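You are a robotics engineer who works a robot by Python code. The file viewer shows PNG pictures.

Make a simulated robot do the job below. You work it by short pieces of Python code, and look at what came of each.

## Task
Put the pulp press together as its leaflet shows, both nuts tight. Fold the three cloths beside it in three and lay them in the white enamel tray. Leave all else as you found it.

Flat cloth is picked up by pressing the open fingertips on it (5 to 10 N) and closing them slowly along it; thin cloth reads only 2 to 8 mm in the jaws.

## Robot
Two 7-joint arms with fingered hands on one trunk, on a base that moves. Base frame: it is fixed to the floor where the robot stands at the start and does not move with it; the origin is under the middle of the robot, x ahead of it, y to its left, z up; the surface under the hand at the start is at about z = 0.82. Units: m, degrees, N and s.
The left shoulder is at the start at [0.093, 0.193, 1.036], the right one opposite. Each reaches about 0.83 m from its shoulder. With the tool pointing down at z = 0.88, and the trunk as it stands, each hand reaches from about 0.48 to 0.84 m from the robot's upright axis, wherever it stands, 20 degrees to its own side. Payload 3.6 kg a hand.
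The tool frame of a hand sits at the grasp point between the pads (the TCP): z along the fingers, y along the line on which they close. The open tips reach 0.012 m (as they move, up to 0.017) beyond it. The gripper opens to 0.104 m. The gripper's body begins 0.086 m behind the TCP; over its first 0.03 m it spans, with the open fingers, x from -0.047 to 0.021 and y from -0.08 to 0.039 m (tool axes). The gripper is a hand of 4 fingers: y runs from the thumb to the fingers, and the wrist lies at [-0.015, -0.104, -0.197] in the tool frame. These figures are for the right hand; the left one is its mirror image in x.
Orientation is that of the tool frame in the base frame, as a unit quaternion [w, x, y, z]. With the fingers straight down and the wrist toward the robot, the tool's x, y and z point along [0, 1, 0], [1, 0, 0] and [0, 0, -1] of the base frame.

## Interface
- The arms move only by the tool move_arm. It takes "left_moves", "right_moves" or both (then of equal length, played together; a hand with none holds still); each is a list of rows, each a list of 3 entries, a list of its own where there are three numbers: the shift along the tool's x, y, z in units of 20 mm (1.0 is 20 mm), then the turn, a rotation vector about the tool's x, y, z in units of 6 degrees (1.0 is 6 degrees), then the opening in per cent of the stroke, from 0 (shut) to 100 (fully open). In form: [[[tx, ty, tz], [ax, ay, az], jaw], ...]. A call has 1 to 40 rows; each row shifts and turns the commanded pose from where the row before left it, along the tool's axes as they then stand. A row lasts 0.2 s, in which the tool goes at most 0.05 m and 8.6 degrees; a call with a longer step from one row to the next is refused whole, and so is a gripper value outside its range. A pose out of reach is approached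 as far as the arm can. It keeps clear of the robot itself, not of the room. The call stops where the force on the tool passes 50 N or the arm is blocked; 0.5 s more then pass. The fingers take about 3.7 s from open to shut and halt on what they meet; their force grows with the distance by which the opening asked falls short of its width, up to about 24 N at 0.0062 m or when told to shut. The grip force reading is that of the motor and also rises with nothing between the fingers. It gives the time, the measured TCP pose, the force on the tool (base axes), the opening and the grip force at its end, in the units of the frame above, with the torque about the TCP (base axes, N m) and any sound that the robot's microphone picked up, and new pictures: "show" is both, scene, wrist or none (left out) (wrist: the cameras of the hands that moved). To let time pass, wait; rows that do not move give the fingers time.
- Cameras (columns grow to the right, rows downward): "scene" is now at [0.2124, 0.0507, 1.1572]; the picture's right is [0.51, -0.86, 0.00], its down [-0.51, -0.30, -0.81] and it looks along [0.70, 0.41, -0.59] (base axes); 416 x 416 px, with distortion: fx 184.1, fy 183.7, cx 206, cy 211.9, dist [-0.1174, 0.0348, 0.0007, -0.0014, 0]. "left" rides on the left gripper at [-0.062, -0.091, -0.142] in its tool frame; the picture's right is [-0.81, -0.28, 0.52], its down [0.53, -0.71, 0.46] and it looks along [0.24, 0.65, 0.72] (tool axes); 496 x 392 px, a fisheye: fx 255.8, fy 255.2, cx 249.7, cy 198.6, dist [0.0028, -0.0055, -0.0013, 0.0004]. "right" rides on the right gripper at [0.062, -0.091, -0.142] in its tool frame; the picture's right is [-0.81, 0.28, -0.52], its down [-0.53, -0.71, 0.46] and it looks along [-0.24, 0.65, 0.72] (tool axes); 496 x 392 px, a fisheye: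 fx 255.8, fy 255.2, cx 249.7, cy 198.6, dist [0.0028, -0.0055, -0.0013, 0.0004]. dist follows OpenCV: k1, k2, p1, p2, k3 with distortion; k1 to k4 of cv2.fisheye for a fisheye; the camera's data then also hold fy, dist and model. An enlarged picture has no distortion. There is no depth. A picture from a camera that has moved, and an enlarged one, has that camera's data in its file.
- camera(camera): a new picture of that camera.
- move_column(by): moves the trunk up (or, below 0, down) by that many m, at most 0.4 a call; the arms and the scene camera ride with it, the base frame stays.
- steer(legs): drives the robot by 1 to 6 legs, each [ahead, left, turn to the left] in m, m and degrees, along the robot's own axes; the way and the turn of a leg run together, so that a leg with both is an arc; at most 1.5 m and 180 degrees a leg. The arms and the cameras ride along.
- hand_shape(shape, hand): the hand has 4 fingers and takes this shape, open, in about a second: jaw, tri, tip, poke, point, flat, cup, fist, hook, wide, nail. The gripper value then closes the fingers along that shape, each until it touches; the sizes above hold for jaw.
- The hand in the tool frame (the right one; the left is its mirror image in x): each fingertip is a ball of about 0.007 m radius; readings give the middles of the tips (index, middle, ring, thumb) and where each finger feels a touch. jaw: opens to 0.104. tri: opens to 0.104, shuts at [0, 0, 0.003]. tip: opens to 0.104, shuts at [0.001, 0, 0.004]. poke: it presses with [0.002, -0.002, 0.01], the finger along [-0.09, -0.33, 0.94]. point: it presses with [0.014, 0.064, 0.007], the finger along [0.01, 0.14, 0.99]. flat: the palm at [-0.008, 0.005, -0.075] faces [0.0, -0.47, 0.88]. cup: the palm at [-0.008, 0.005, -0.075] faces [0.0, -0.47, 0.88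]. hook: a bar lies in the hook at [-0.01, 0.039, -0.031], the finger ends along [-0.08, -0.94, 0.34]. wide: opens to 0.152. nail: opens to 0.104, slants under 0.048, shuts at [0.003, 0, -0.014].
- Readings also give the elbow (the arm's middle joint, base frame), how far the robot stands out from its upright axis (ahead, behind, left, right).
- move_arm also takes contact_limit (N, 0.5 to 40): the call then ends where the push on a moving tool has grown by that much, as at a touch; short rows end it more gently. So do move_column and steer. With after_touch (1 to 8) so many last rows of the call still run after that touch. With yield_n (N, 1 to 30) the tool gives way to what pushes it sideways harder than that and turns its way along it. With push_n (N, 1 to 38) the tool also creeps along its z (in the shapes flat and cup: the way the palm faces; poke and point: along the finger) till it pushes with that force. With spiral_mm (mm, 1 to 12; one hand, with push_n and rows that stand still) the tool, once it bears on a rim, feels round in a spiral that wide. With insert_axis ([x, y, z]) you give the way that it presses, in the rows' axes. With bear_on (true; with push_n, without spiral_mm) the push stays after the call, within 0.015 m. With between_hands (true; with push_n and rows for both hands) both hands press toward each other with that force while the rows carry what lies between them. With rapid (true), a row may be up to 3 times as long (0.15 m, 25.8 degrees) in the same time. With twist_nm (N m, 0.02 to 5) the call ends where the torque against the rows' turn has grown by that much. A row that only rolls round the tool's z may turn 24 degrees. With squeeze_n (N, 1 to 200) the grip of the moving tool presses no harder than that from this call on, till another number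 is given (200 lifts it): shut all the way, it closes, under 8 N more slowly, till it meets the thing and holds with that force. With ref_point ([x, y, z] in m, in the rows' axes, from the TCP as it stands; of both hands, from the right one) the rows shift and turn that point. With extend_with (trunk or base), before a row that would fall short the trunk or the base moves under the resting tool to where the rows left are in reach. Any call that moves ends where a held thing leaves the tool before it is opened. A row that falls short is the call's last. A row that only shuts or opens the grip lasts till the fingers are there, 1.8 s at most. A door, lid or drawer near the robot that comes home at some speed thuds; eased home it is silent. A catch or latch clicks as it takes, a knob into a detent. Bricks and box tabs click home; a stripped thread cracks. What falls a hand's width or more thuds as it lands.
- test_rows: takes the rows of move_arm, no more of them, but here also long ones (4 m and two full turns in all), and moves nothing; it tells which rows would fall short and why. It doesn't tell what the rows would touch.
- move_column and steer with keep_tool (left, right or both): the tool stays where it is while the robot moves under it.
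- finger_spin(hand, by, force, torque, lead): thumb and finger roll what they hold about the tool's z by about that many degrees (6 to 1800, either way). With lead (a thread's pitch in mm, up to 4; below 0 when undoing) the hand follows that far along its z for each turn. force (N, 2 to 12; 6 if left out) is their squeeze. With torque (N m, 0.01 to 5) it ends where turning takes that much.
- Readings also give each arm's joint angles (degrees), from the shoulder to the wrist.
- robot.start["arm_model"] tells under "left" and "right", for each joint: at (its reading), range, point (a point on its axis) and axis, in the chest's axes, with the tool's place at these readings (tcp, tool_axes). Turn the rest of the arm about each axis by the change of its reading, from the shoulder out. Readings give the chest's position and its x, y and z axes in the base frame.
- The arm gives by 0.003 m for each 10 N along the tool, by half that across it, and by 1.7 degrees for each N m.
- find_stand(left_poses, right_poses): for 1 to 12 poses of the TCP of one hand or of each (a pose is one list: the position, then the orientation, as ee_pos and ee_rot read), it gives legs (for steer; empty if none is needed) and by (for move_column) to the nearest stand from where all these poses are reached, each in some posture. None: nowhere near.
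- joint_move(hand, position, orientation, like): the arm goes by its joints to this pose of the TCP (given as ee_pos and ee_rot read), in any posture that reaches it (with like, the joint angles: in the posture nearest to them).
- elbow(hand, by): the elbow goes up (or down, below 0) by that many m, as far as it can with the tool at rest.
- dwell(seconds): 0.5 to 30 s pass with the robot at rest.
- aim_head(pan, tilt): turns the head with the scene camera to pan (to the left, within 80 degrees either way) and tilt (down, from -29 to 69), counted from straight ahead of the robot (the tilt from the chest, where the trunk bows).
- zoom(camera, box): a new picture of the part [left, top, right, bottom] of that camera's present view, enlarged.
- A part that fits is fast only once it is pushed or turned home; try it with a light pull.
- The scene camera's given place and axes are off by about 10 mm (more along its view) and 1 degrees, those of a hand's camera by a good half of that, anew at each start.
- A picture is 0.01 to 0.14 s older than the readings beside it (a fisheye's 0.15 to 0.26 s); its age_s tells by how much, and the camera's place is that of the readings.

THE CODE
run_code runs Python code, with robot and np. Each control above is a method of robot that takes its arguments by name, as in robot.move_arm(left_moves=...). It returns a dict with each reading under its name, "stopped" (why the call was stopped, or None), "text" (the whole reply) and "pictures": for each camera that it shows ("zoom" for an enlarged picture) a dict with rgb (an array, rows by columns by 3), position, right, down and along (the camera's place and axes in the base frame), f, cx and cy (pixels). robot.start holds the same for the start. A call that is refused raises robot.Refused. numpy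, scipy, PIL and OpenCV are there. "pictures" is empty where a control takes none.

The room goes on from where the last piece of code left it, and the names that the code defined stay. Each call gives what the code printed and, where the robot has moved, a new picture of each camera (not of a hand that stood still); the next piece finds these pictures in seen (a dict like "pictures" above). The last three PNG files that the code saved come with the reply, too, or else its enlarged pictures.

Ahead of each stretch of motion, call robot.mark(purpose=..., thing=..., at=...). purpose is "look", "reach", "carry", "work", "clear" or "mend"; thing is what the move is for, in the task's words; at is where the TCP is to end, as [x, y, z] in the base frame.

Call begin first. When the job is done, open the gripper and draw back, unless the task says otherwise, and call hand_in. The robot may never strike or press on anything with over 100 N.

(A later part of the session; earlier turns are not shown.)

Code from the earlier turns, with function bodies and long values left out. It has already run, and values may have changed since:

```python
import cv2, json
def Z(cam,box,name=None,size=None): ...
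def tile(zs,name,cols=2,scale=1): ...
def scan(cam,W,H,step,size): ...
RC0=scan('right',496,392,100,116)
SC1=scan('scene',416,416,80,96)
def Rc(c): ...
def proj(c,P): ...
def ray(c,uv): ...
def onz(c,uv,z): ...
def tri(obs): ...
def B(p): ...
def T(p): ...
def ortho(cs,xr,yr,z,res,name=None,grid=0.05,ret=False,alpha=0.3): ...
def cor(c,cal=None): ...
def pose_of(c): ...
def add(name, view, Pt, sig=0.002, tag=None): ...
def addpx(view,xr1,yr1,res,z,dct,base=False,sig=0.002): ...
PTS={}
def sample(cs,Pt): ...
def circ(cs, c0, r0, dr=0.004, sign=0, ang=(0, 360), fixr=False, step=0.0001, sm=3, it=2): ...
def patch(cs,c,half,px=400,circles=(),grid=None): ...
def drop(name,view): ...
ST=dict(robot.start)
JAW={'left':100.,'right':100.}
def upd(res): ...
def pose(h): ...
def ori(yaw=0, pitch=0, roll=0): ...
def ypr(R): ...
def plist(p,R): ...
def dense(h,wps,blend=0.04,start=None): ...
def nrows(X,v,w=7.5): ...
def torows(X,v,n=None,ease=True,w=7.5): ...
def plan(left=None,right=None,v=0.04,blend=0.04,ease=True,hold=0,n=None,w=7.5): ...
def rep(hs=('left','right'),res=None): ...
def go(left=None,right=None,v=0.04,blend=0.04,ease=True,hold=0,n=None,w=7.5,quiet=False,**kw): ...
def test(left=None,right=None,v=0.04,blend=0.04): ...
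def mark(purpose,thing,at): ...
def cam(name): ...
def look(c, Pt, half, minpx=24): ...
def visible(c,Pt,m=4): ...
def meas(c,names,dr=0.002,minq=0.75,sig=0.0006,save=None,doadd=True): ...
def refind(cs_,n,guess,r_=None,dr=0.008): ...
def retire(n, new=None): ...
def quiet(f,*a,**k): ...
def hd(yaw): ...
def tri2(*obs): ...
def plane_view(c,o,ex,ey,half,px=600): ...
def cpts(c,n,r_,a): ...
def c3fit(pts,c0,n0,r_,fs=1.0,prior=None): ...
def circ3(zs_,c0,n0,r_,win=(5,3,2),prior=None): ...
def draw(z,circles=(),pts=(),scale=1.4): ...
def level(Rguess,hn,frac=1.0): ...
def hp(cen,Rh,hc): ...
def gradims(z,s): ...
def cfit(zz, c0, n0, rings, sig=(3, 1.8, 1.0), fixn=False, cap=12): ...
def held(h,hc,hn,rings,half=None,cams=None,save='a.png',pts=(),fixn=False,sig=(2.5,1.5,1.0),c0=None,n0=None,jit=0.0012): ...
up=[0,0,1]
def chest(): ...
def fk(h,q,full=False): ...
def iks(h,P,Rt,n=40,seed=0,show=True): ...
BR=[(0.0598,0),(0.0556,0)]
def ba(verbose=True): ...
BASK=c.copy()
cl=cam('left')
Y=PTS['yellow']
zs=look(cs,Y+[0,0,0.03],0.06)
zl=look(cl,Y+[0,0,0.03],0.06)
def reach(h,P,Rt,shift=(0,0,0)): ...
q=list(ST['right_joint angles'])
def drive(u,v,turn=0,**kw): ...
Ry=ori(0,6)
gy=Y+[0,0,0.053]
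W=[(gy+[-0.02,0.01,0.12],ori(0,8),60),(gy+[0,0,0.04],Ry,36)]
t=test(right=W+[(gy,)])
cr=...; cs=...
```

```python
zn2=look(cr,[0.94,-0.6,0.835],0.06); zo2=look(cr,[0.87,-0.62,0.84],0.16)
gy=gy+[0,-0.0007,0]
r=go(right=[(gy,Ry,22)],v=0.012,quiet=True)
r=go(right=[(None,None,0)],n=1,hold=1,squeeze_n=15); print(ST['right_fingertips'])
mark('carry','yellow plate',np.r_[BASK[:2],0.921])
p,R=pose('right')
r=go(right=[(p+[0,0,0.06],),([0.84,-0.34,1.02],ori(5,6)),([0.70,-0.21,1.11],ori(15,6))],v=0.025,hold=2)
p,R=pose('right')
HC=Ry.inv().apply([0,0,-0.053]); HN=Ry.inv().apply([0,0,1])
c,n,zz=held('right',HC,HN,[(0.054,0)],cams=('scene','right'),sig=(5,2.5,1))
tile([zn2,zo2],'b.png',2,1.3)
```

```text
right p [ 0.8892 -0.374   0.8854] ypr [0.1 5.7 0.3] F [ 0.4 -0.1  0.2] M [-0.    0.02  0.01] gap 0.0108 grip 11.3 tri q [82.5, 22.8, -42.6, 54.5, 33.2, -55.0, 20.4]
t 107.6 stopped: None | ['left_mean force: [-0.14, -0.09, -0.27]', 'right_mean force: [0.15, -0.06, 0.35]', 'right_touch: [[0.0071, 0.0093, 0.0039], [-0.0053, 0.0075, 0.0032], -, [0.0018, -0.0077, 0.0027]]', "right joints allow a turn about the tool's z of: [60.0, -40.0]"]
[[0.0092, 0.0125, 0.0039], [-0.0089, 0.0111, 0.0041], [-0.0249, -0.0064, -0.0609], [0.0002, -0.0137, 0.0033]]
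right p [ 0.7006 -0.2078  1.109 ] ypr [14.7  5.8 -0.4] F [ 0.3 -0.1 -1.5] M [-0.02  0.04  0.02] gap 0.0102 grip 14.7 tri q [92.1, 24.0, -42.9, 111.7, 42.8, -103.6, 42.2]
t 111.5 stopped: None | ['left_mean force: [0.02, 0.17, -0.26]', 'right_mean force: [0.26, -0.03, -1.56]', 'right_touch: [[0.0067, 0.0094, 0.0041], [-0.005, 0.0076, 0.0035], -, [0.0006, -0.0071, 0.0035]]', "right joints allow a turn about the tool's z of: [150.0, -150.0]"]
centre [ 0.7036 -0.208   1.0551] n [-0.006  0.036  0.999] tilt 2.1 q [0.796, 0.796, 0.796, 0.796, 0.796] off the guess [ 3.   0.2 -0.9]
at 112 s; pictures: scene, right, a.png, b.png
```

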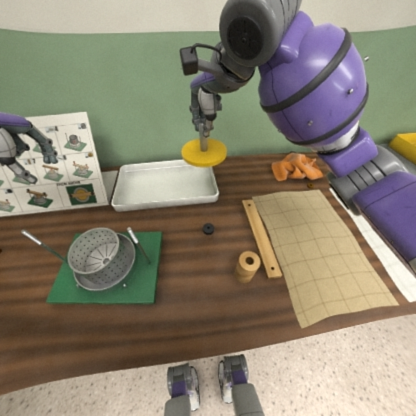

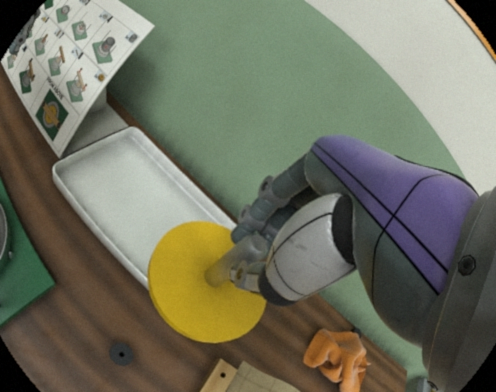

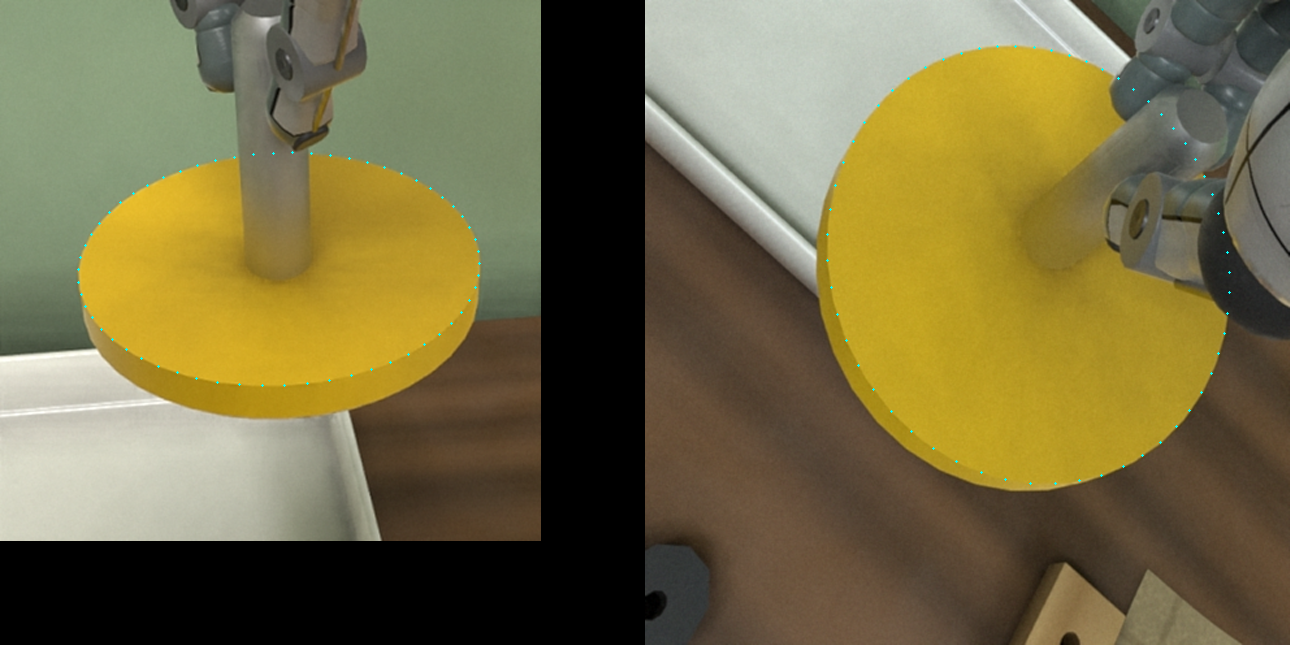

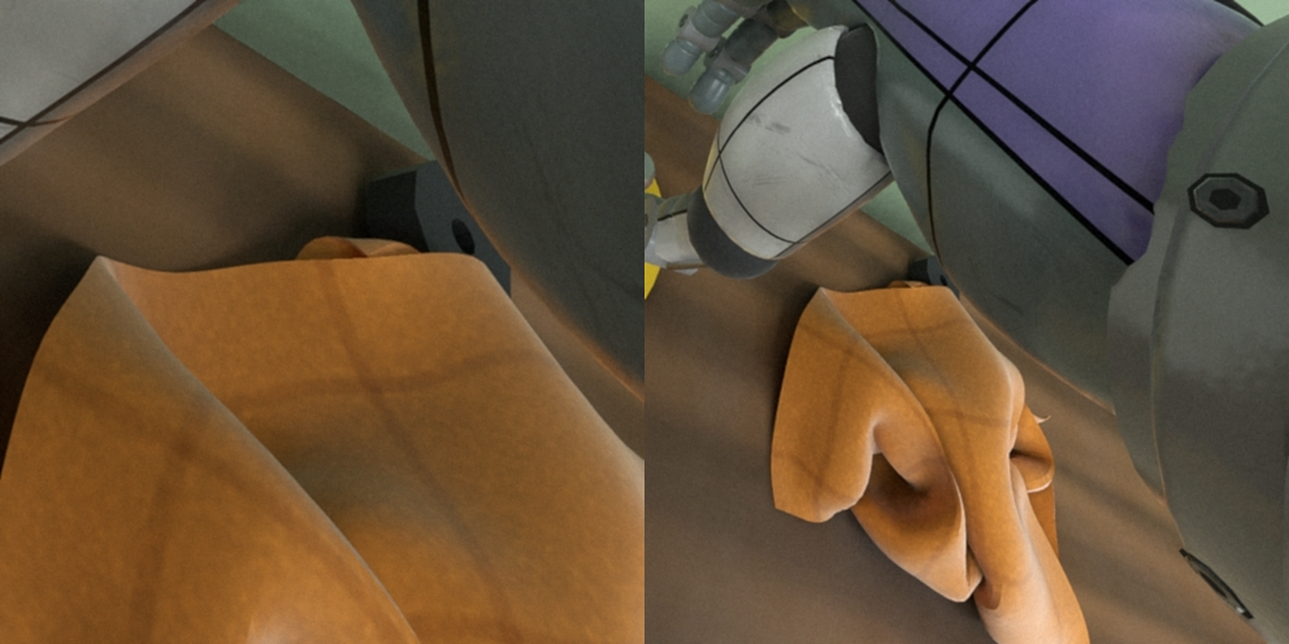

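```python
HC=R.inv().apply(c-p); HN=R.inv().apply(n)
cs=cam('scene'); zo3=look(cs,[0.87,-0.62,0.84],0.16); zo4=look(cam('right'),[0.87,-0.62,0.84],0.14)
r=drive(0.0,0.0)
R3=level(ori(15,6),HN); print(ypr(R3))
W=[hp(np.r_[BASK[:2]+[0,-0.01],1.05],R3,HC),hp(np.r_[BASK[:2],1.0],R3,HC),hp(np.r_[BASK[:2],0.952],R3,HC)]
t=test(right=W+[hp(np.r_[BASK[:2],0.868],R3,HC)],blend=0.025)
if 'every row' in t['text']:
    r=go(right=W,v=0.022,blend=0.025,hold=2)
    c,n,zz=held('right',HC,HN,[(0.054,0)],cams=('scene','left','right'),half=0.085)
    cb,nb,q_=cfit(zz,BASK,up,BR,sig=(1.5,1),fixn=True); print(cb,q_,BASK)
```

```text
robot at [-0.004  0.004] 0.2
left p [0.4979 0.3021 1.0799] ypr [-9.7 -0.3 -0.1] F [ 0.3  0.2 -0.1] M [-0.03  0.02 -0.01] gap 0.0477 grip 0.1 tri q [144.1, 75.5, -109.1, 114.4, 81.7, -63.3, 32.2]
right p [ 0.5387 -0.05    1.1086] ypr [14.5  6.  -0.3] F [ 0.2  0.2 -1.4] M [-0.04  0.03 -0.02] gap 0.0102 grip 14.9 tri q [92.1, 24.0, -42.9, 111.6, 42.9, -103.6, 42.2]
t 114.1 stopped: None | ['right_touch: [[0.007, 0.0087, 0.0043], [-0.005, 0.0081, 0.0035], -, [0.0016, -0.0068, 0.0027]]']
[14.8  6.   1.7]
10 rows: every row is in reach
right fingertips at the last pose, as now bent (base frame): [[0.483, 0.28, 0.92], [0.492, 0.264, 0.919], [0.484, 0.236, 0.985], [0.468, 0.258, 0.919]]
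right p [0.5402 0.0726 1.0058] ypr [14.7  6.1  1.6] F [ 0.7 -0.2 -1.4] M [-0.    0.1   0.04] gap 0.0102 grip 14.8 tri q [91.5, 13.8, -64.9, 102.3, 32.5, -89.2, 57.7]
t 117.0 stopped: None | ['left_mean force: [-0.06, 0.32, -0.04]', 'right_mean force: [0.53, 0.21, -1.51]', 'right_touch: [[0.0063, 0.0089, 0.0031], [-0.0051, 0.0069, 0.0036], -, [0.0017, -0.0066, 0.0023]]', "right joints allow a turn about the tool's z of: [120.0, -130.0]"]
centre [0.5425 0.0762 0.9518] n [ 0.011 -0.029  1.   ] tilt 1.8 q [0.819, 0.819, 0.819, 0.819, 0.819] off the guess [-0.5  1.9 -0.1]
[0.54329064 0.07439673 0.9255556 ] 0.502 [0.54362096 0.07490116 0.92543551]
at 117 s; pictures: scene, right, left, a.png
```

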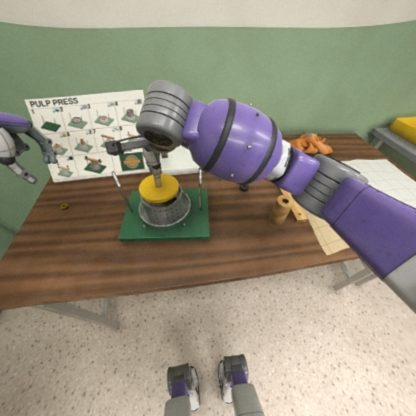

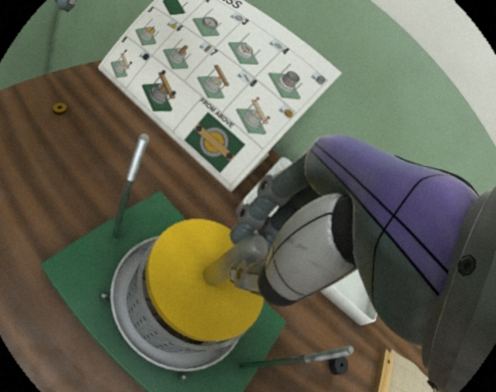

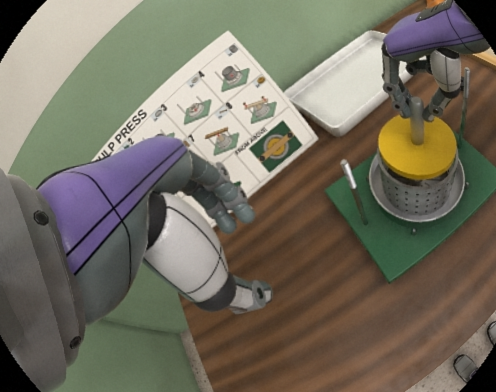

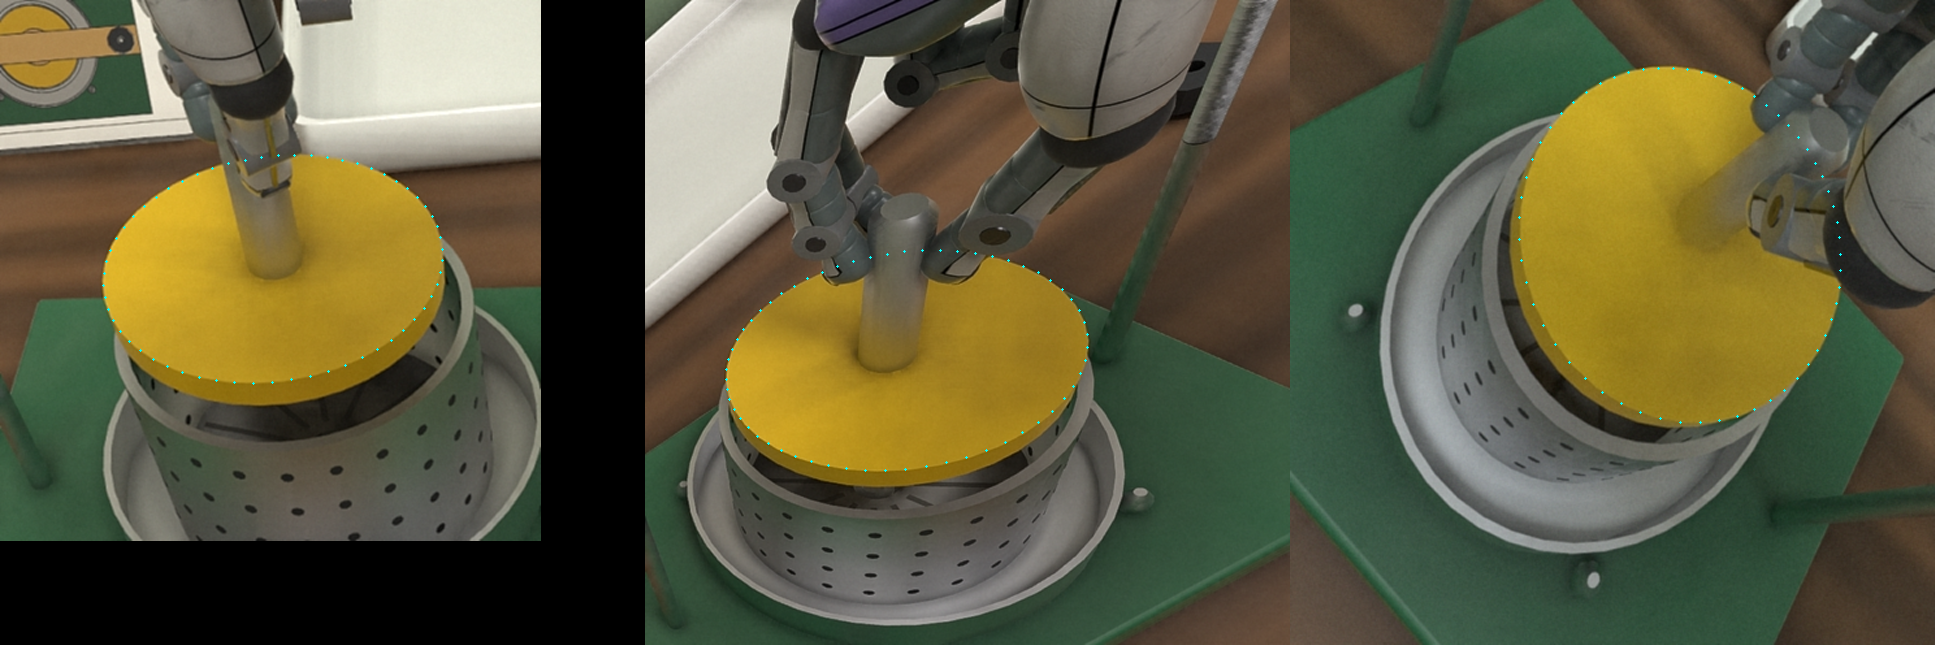

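```python
p,R=pose('right'); HC=R.inv().apply(c-p); HN=R.inv().apply(n); R3=level(R,HN)
tg=np.array([0.5434,0.0746])
r=go(right=[hp(np.r_[tg,0.942],R3,HC),hp(np.r_[tg,0.864],R3,HC)],v=0.007,blend=0.003,contact_limit=5)
p,R=pose('right'); print(p+R.apply(HC))
cs=cam('scene'); cl=cam('left')
tile([draw(look(c_,np.r_[tg,0.91],0.08),[(p+R.apply(HC),up,0.054)]) for c_ in (cs,cl)],'a.png',2)
```

```text
right p [0.5403 0.0731 0.9211] ypr [15.   5.9 -0.1] F [ 0.2 -0.2  1.4] M [-0.03  0.04  0.03] gap 0.0102 grip 15.6 tri q [84.1, 14.4, -71.0, 98.6, 24.2, -81.2, 59.1]
t 121.6 stopped: stopped in row 15 (right hand): the force on the tool changed by as much as was asked; the commanded pose now lies on the row's line, as far along as the tool got | ['right_touch: [[0.0073, 0.0096, 0.0028], [-0.0048, 0.0071, 0.0035], -, [0.0005, -0.0076, 0.0034]]', "right joints allow a turn about the tool's z of: [60.0, -130.0]", "stopped in row 15 (right hand): the force on the tool changed by as much as was asked; the commanded pose now lies on the row's line, as far along as the tool got"]
[0.54279111 0.07516787 0.86707414]
at 122 s; pictures: scene, right, a.png
```

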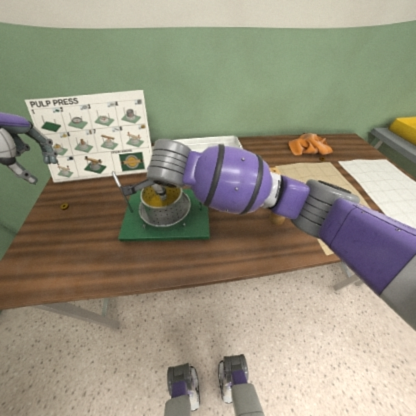

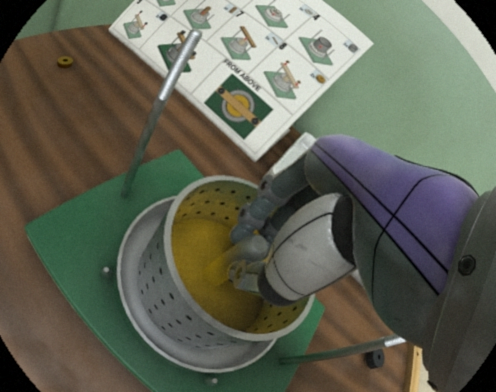

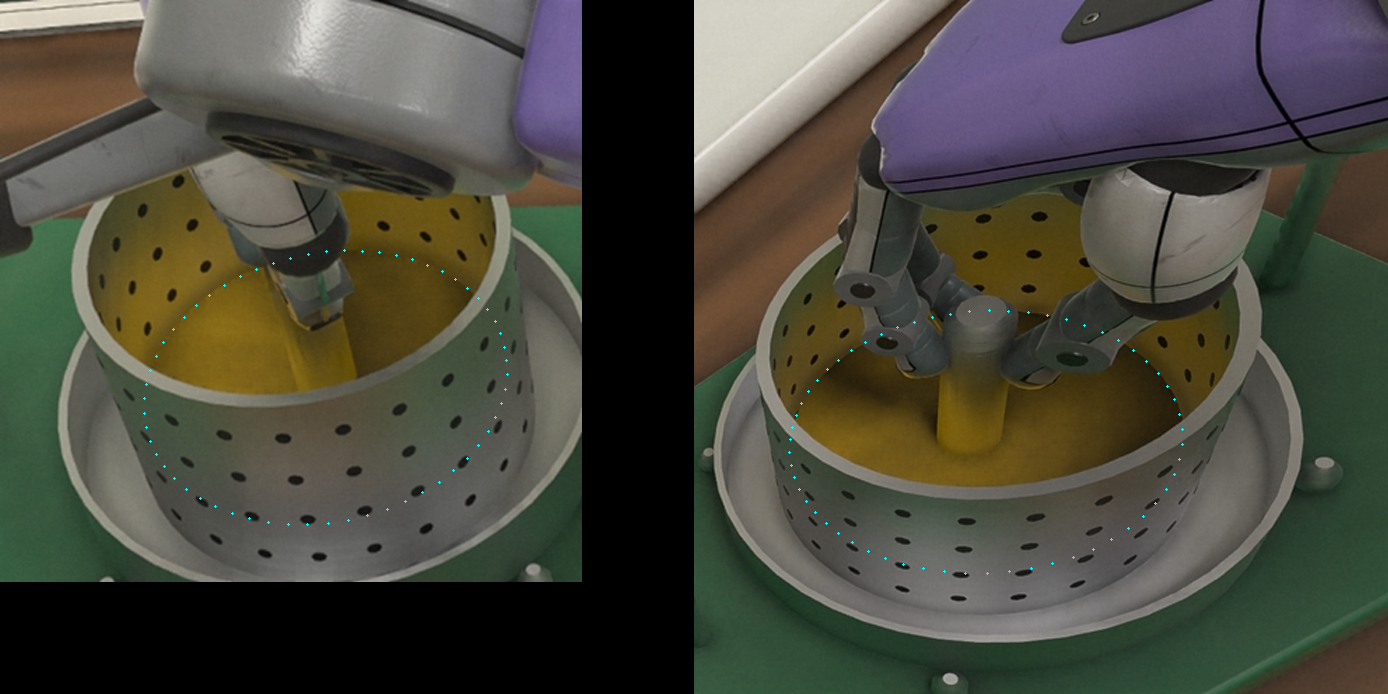

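```python
mark('clear','yellow plate',p+[0,0,0.1])
r=go(right=[(None,None,26)],n=1,hold=1,quiet=True,squeeze_n=200)
p,R=pose('right'); SP=PTS['spacer']; Rs=ori(15,0); gs=SP+[0,0,-0.012]
mark('reach','wooden spacer',gs)
W=[(p+[0,0,0.05],R,30),([0.535,0.06,1.055],ori(15,3),42),([0.485,-0.22,1.05],Rs,60),(gs+[0,0,0.06],Rs,64),(gs+[0,0,0.035],Rs,64)]
t=test(right=W+[(gs,)],blend=0.03)
if 'every row' in t['text']:
    r=go(right=W,v=0.032,blend=0.03,hold=1); print(ST['right_fingertips'])
    cs=cam('scene'); cl=cam('left'); cr=cam('right'); p,R=pose('right'); tips=p+R.apply(ST['right_fingertips'])
    meas(cr,['spacer'],dr=0.003,doadd=False)
    STEM=np.r_[tg,0.935]; F=[]
    for c_ in (cs,cl):
        z=look(c_,STEM,0.015); f=circ([z],STEM,0.0058,dr=0.002,it=3); print(f); F.append((z,f))
    tile([patch([z],f[0],0.015,300,[f[1]]) for z,f in F]+[draw(look(cr,SP,0.06),[(SP,up,0.024)],tips,1)],'a.png',3)
```

```text
17 rows: every row is in reach
right fingertips at the last pose, as now bent (base frame): [[0.555, -0.071, 0.894], [0.567, -0.085, 0.894], [0.553, -0.115, 0.954], [0.528, -0.103, 0.895]]
right p [ 0.4743 -0.2816  0.9321] ypr [15.1  0.4  0.1] F [-0.1  0.1  0.2] M [-0.04 -0.   -0.01] gap 0.0642 grip 0.0 tri q [60.1, 74.3, -42.3, 119.9, 58.5, -57.4, 29.6]
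t 127.6 stopped: None | ["right joints allow a turn about the tool's z of: [140.0, -190.0]"]
[[0.0095, 0.0402, 0.0044], [-0.0077, 0.0395, 0.0043], [-0.0254, -0.0072, -0.0555], [0.0002, -0.0413, 0.0032]]
right spacer d [-0.2  0. ] (0.01011, 1.0, 120) ok
(array([0.54343964, 0.07544714, 0.935     ]), 0.00599, 0.98, 120)
(array([0.54256063, 0.07531689, 0.935     ]), 0.00599, 1.0, 120)
at 128 s; pictures: scene, right, a.png
```

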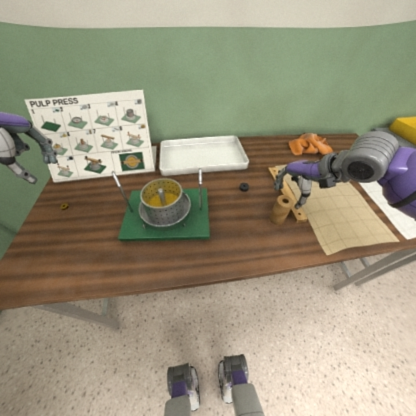

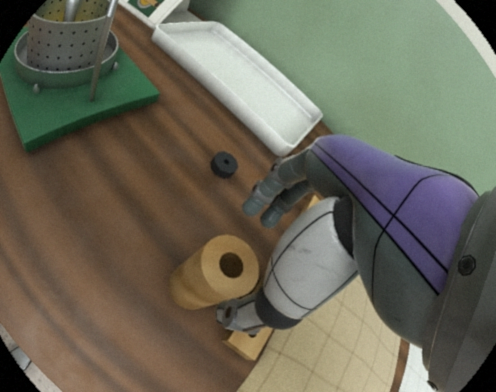

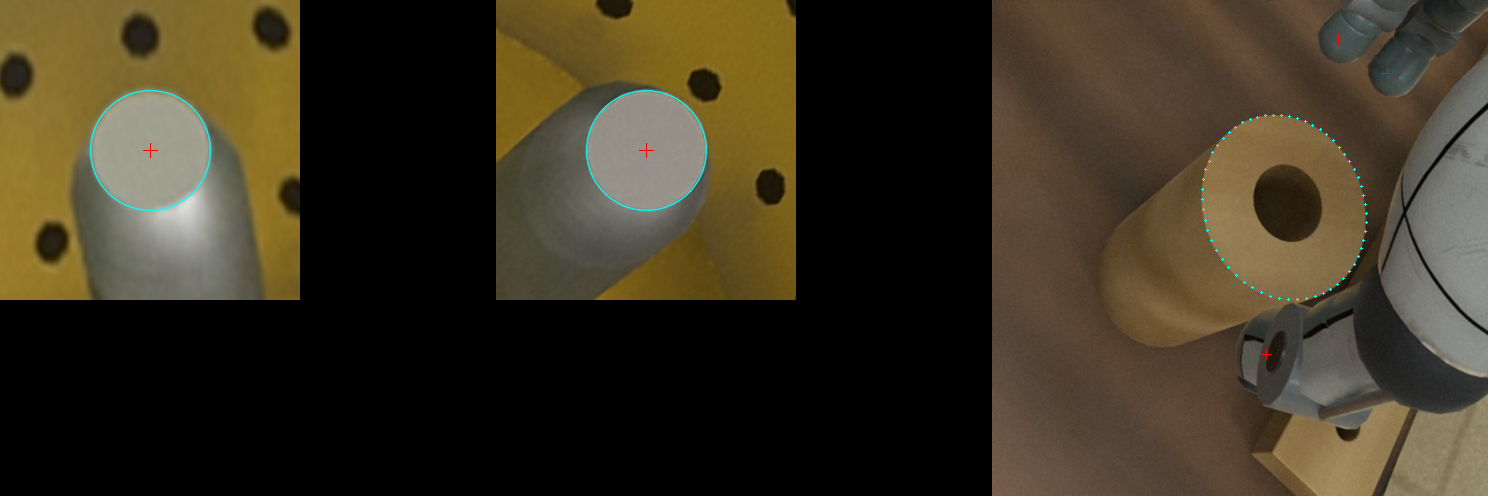

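```python
STEM=np.array([0.543,0.0754,0.935])
r=go(right=[(gs,Rs,58)],v=0.012,quiet=True)
r=go(right=[(None,None,0)],n=1,hold=1,squeeze_n=15); print(ST['right_fingertips'])
p,R=pose('right'); HC=R.inv().apply(SP-p); HN=R.inv().apply([0,0,1])
mark('carry','wooden spacer',np.r_[STEM[:2],0.946])
W=[hp(SP+[0,0,0.06],Rs,HC),hp([0.468,-0.17,1.05],Rs,HC),hp([0.468,0.0,1.055],Rs,HC),hp(np.r_[STEM[:2],1.05],Rs,HC),hp(np.r_[STEM[:2],1.037],Rs,HC)]
r=go(right=W,v=0.028,blend=0.02,hold=2)
SR=[(0.024,0),(0.01,0),(0.024,-0.09)]
p,R=pose('right')
c,n,zz=held('right',HC,HN,SR,cams=('scene','left','right'),half=0.11,pts=[STEM])
print(c-0.09*n,STEM)
```

```text
right p [ 0.4745 -0.2827  0.8986] ypr [15.  -0.1 -0.1] F [0.7 0.1 0. ] M [-0.02  0.04  0.01] gap 0.039 grip 14.5 tri q [56.9, 72.6, -43.9, 117.6, 54.4, -54.3, 29.8]
t 130.9 stopped: None | ['left_mean force: [0.15, -0.04, -0.15]', 'right_mean force: [0.5, 0.32, -0.03]', 'right_touch: [[0.0078, 0.022, 0.0036], [-0.0074, 0.02, 0.0039], -, [0.0017, -0.0243, 0.0035]]', "right joints allow a turn about the tool's z of: [140.0, -190.0]"]
[[0.0089, 0.0254, 0.0033], [-0.0093, 0.0248, 0.0035], [-0.0249, -0.0062, -0.0628], [-0.0003, -0.0292, 0.0033]]
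right p [0.5432 0.0752 1.0247] ypr [15.  -0.1  0.1] F [ 0.   0.  -0.7] M [-0.03  0.01 -0.01] gap 0.0387 grip 15.1 tri q [95.3, 9.8, -62.1, 95.3, 39.1, -94.1, 53.2]
t 135.5 stopped: None | ['left_mean force: [0.17, 0.14, 0.03]', 'right_mean force: [0.26, 0.02, -0.92]', 'right_touch: [[0.0082, 0.022, 0.0037], [-0.0059, 0.021, 0.0035], -, [0.0, -0.0238, 0.0032]]', "right joints allow a turn about the tool's z of: [100.0, -110.0]"]
centre [0.5432 0.0769 1.0359] n [0.005 0.016 1.   ] tilt 0.9 q [0.659, 0.659, 0.659, 0.659, 0.659] off the guess [ 0.3  0.7 -0.1]
[0.54276683 0.07549036 0.94594507] [0.543  0.0754 0.935 ]
at 136 s; pictures: scene, right, a.png
```

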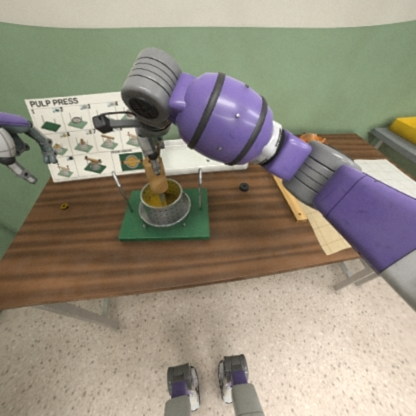

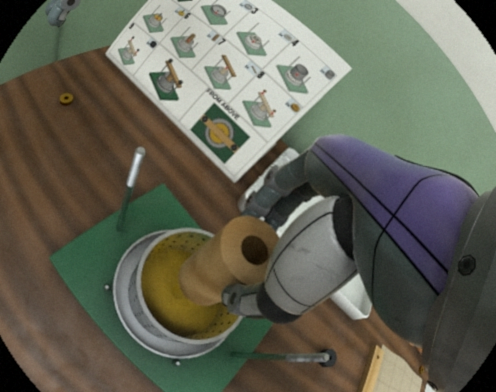

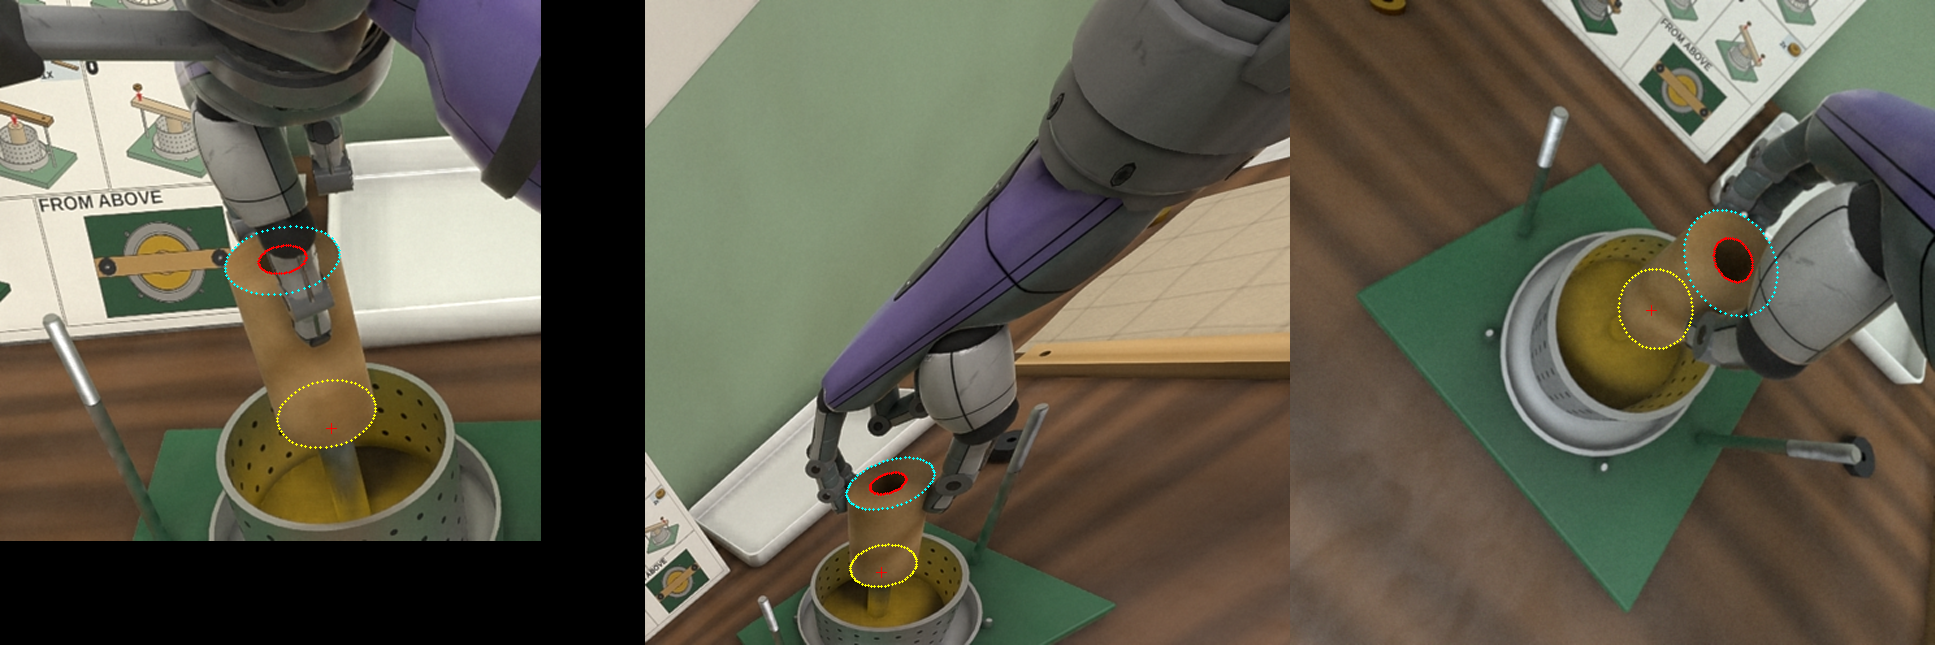

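```python
p,R=pose('right'); HC=R.inv().apply(c-p); HN=R.inv().apply(n); R3=level(R,HN)
r=go(right=[hp(np.r_[STEM[:2],1.022],R3,HC),hp(np.r_[STEM[:2],0.953],R3,HC)],v=0.008,blend=0.003,contact_limit=5)
p,R=pose('right'); print(p+R.apply(HC))
BM=(PTS['barF']+PTS['barN'])/2; print(BM,PTS['barF']-PTS['barN'],PTS['rodL']-PTS['rodR'])
for yw in (90,-90):
    print(yw); _=iks('right',np.r_[BM[:2],0.832],ori(yw,0),10)
print('place'); _=iks('right',np.r_[STEM[:2],0.97],ori(-5.8,0),8)
o=ortho([look(cam('scene'),BM,0.17)],(0.43,0.74),(-0.43,-0.3),0.8358,0.0004,'a.png',grid=0.01,alpha=0.15)
```

```text
right p [0.543  0.0735 0.9464] ypr [15.   0.3  0.7] F [0.5 0.  1.3] M [-0.01  0.07  0.03] gap 0.0393 grip 14.7 tri q [87.5, 12.1, -66.8, 95.0, 32.6, -85.7, 54.7]
t 139.8 stopped: stopped in row 13 (right hand): the force on the tool changed by as much as was asked; the commanded pose now lies on the row's line, as far along as the tool got | ['right_touch: [[0.0077, 0.022, 0.0029], [-0.006, 0.0209, 0.0034], -, [0.0015, -0.0241, 0.0039]]', "right joints allow a turn about the tool's z of: [100.0, -120.0]", "stopped in row 13 (right hand): the force on the tool changed by as much as was asked; the commanded pose now lies on the row's line, as far along as the tool got"]
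[0.54290333 0.0750504  0.95765096]
[ 0.58447204 -0.36035469  0.83584682] [ 0.22403511 -0.00018538 -0.00002357] [ 0.02284503  0.22287447 -0.00008124]
90
-90
[  66   11   -6   63  -25 -101   82] elbow [ 0.28 -0.25  0.99] margin 14
[ 69  -5  24  63 -55 -89  68] elbow [ 0.29 -0.17  1.  ] margin 18
[  67   16  -15   63  -15 -102   87] elbow [ 0.28 -0.27  1.  ] margin 13
[ 82 -20  61  63 -87 -69  61] elbow [ 0.32 -0.11  1.05] margin 3
[  81   33  -59   62   26 -100  110] elbow [ 0.3  -0.34  1.06] margin 15
[ 66  13  -9  63 158 101 -96] elbow [ 0.28 -0.26  0.99] margin 6
[  88   36  -74   63 -142   97  -64] elbow [ 0.3  -0.35  1.09] margin 18
[  90   36  -78   63 -139   95  -62] elbow [ 0.31 -0.35  1.1 ] margin 20
[ 121   26 -145   63  -92   68  -49] elbow [ 0.35 -0.31  1.21] margin 2
place
[  63  -20  -30   91  -20 -104   32] elbow [ 0.26 -0.07  0.99] margin 3
[  82    1  -57   91   16 -105   63] elbow [ 0.33 -0.17  1.05] margin 10
[ 151  -13 -143   91   89  -41  109] elbow [ 0.31 -0.1   1.36] margin 4
[  95    7  -73   91 -147   98 -103] elbow [ 0.36 -0.2   1.1 ] margin 17
[ 107    9  -86   91 -135   91  -93] elbow [ 0.37 -0.21  1.16] margin 24
at 140 s; pictures: scene, right, a.png
```

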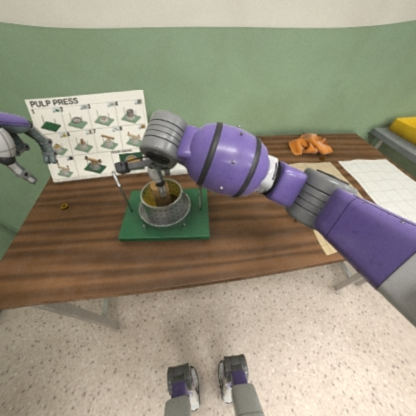

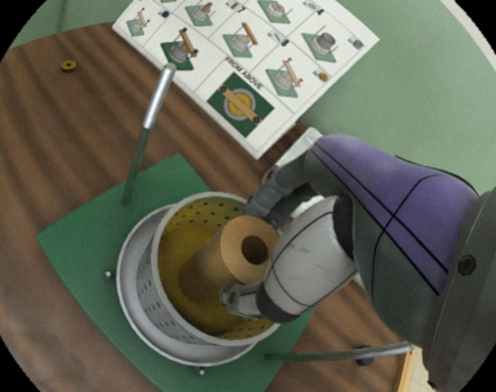

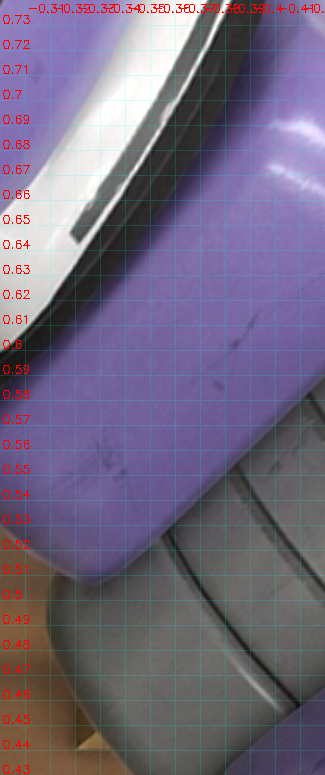

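```python
o=ortho(SC1,(0.43,0.74),(-0.43,-0.3),0.8358,0.0004,grid=0.01,alpha=0.15); o2=ortho(RC0,(0.43,0.74),(-0.43,-0.3),0.8358,0.0004,grid=0.01,alpha=0.15)
mark('clear','wooden spacer',p+[0,0,0.1])
r=go(right=[(None,None,60)],n=1,hold=1,quiet=True,squeeze_n=200)
p,R=pose('right'); Rb=ori(-90,0); gb=np.r_[BM[:2],0.835]+0.006*Rb.apply([1,0,0])
mark('reach','crossbar',gb)
W=[(p+[0,0,0.04],R,62),([0.54,0.06,1.05],ori(10,0),75),([0.57,-0.2,1.04],ori(-45,0),95),(gb+[0,0,0.12],Rb,100)]
t=test(right=W+[(gb,)],blend=0.03)
if 'every row' in t['text']:
    r=go(right=W,v=0.032,blend=0.03,quiet=True)
    r=upd(robot.hand_shape(shape='jaw',hand='right')); JAW['right']=100
    r=go(right=[(gb+[0,0,0.03],Rb,52)],v=0.012,hold=2); print(ST['right_fingertips'])
    cs=cam('scene'); cl=cam('left'); cr=cam('right'); p,R=pose('right'); tips=p+R.apply(ST['right_fingertips'])
    meas(cr,['barF','barN'],dr=0.003,doadd=False)
    tile([o,o2,draw(look(cr,BM,0.06),[],tips,1.5)],'a.png',3)
```

```text
21 rows: every row is in reach
right fingertips at the last pose, as now bent (base frame): [[0.703, -0.153, 0.83], [0.686, -0.16, 0.83], [0.655, -0.124, 0.89], [0.667, -0.085, 0.831]]
right p [ 0.5904 -0.3603  0.8651] ypr [-90.   -0.1   0.1] F [ 0.3 -0.2  0.1] M [0.04 0.04 0.  ] gap 0.0537 grip 0.0 jaw q [93.9, 37.4, -78.7, 64.5, 42.8, -98.2, 116.8]
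t 149.6 stopped: None | ['left_mean force: [0.13, 0.04, -0.15]', 'right_mean force: [0.35, -0.09, -0.06]', "right joints allow a turn about the tool's z of: [30.0, -160.0]"]
[[0.0057, 0.0331, 0.0039], [-0.0111, 0.0337, 0.0043], [-0.0266, 0.0344, -0.0006], [0.0, -0.0352, 0.0027]]
right barF d [-2.3 -0.1] (0.00505, 1.0, 120) ok
right barN d [-2.5  0.2] (0.00512, 1.0, 120) ok
at 150 s; pictures: scene, right
```

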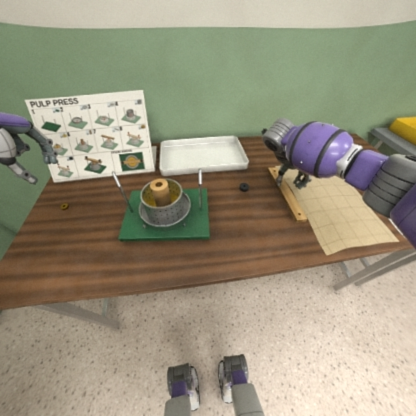

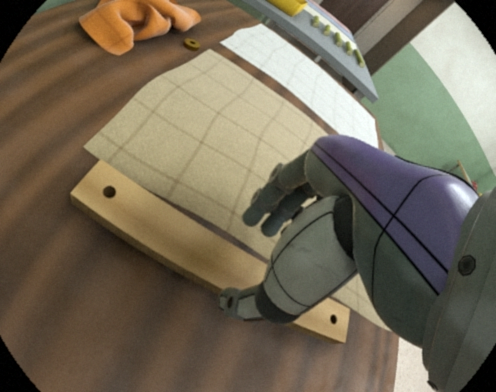

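```python
gb2=gb+[-0.0015,0,-0.0005]
r=go(right=[(gb2,Rb,48)],v=0.01,contact_limit=5)
r=go(right=[(None,None,0)],n=1,hold=1,squeeze_n=20); print(ST['right_fingertips'])
p,R=pose('right'); HF=R.inv().apply(PTS['barF']+[-0.0024,0,0]-p); HNn=R.inv().apply(PTS['barN']+[-0.0024,0,0]-p); print(HF,HNn)
RM=(PTS['rodL']+PTS['rodR'])/2; dR=PTS['rodL']-PTS['rodR']; YR=np.degrees(np.arctan2(dR[1],dR[0]))-90; print(YR)
mark('carry','crossbar',np.r_[RM[:2],0.973])
Rp=ori(YR,0); hm=(HF+HNn)/2
W=[(p+[0,0,0.05],R),([0.585,-0.33,1.0],ori(-80,0)),([0.57,-0.22,1.06],ori(-55,0)),hp(RM+[0,-0.02,0.055],Rp,hm),hp(RM+[0,0,0.03],Rp,hm)]
t=test(right=W+[hp(RM+[0,0,-0.035],Rp,hm)],blend=0.025)
if 'every row' in t['text']:
    r=go(right=W,v=0.025,blend=0.025,hold=2,w=6)
    cs=cam('scene'); cl=cam('left'); cr=cam('right'); p,R=pose('right')
    hF=p+R.apply(HF); hN=p+R.apply(HNn); print(hF,hN)
    ims=[]
    for h_,rod in ((hF,'rodL'),(hN,'rodR')):
        for c_ in (cs,cl,cr):
            ims.append(cv2.resize(draw(look(c_,h_-[0,0,0.012],0.035),[(h_,up,0.005),(PTS[rod],up,0.003)],(),1),(496,496)))
    tile(ims,'a.png',3,1.2)
```

```text
right p [ 0.5893 -0.36    0.8352] ypr [-90.   -0.2  -0.4] F [ 0.1 -0.1  0.3] M [0.03 0.02 0.01] gap 0.051 grip 0.1 jaw q [91.3, 35.4, -78.8, 60.5, 41.7, -94.9, 116.8]
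t 151.3 stopped: None | ["right joints allow a turn about the tool's z of: [30.0, -100.0]"]
right p [ 0.5891 -0.36    0.8352] ypr [-90.   -0.2  -0.4] F [ 0.  -0.2  0.4] M [0.01 0.07 0.  ] gap 0.0303 grip 20.2 jaw q [91.3, 35.4, -78.9, 60.5, 41.7, -95.0, 116.8]
t 153.0 stopped: None | ['left_mean force: [0.1, 0.0, -0.16]', 'right_mean force: [0.27, -0.28, 0.39]', 'right_touch: [[0.006, 0.0179, 0.0036], [-0.0109, 0.0163, 0.0041], [-0.0265, 0.0161, 0.001], [0.0003, -0.0207, 0.0029]]', "right joints allow a turn about the tool's z of: [30.0, -100.0]"]
[[0.0058, 0.0219, 0.0041], [-0.0118, 0.0213, 0.0032], [-0.0272, 0.021, 0.0014], [0.0003, -0.0244, 0.0027]]
[ 0.10500309  0.00050163 -0.00142329] [-0.11902585  0.00025367  0.00023203]
-5.8524802402251055
19 rows: every row is in reach
right fingertips at the last pose, as now bent (base frame): [[0.496, 0.285, 0.966], [0.501, 0.268, 0.966], [0.504, 0.252, 0.969], [0.452, 0.267, 0.967]]
right p [0.5436 0.0819 1.0346] ypr [-6.   0.1 -0.2] F [ 0.2 -0.1 -1.1] M [0.01 0.02 0.01] gap 0.0297 grip 19.8 jaw q [119.8, 7.6, -90.2, 90.1, 57.5, -89.6, 88.4]
t 159.0 stopped: None | ['left_mean force: [0.03, 0.23, -0.19]', 'right_mean force: [0.39, -0.14, -1.17]', 'right_touch: [[0.0065, 0.0183, 0.0034], [-0.011, 0.0175, 0.0047], [-0.0278, 0.0176, -0.0001], [0.0006, -0.0211, 0.0028]]', "right joints allow a turn about the tool's z of: [70.0, -130.0]"]
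[0.55511312 0.1863099  1.03569074] [ 0.53135439 -0.03645993  1.03474691]
at 159 s; pictures: scene, right, a.png
```

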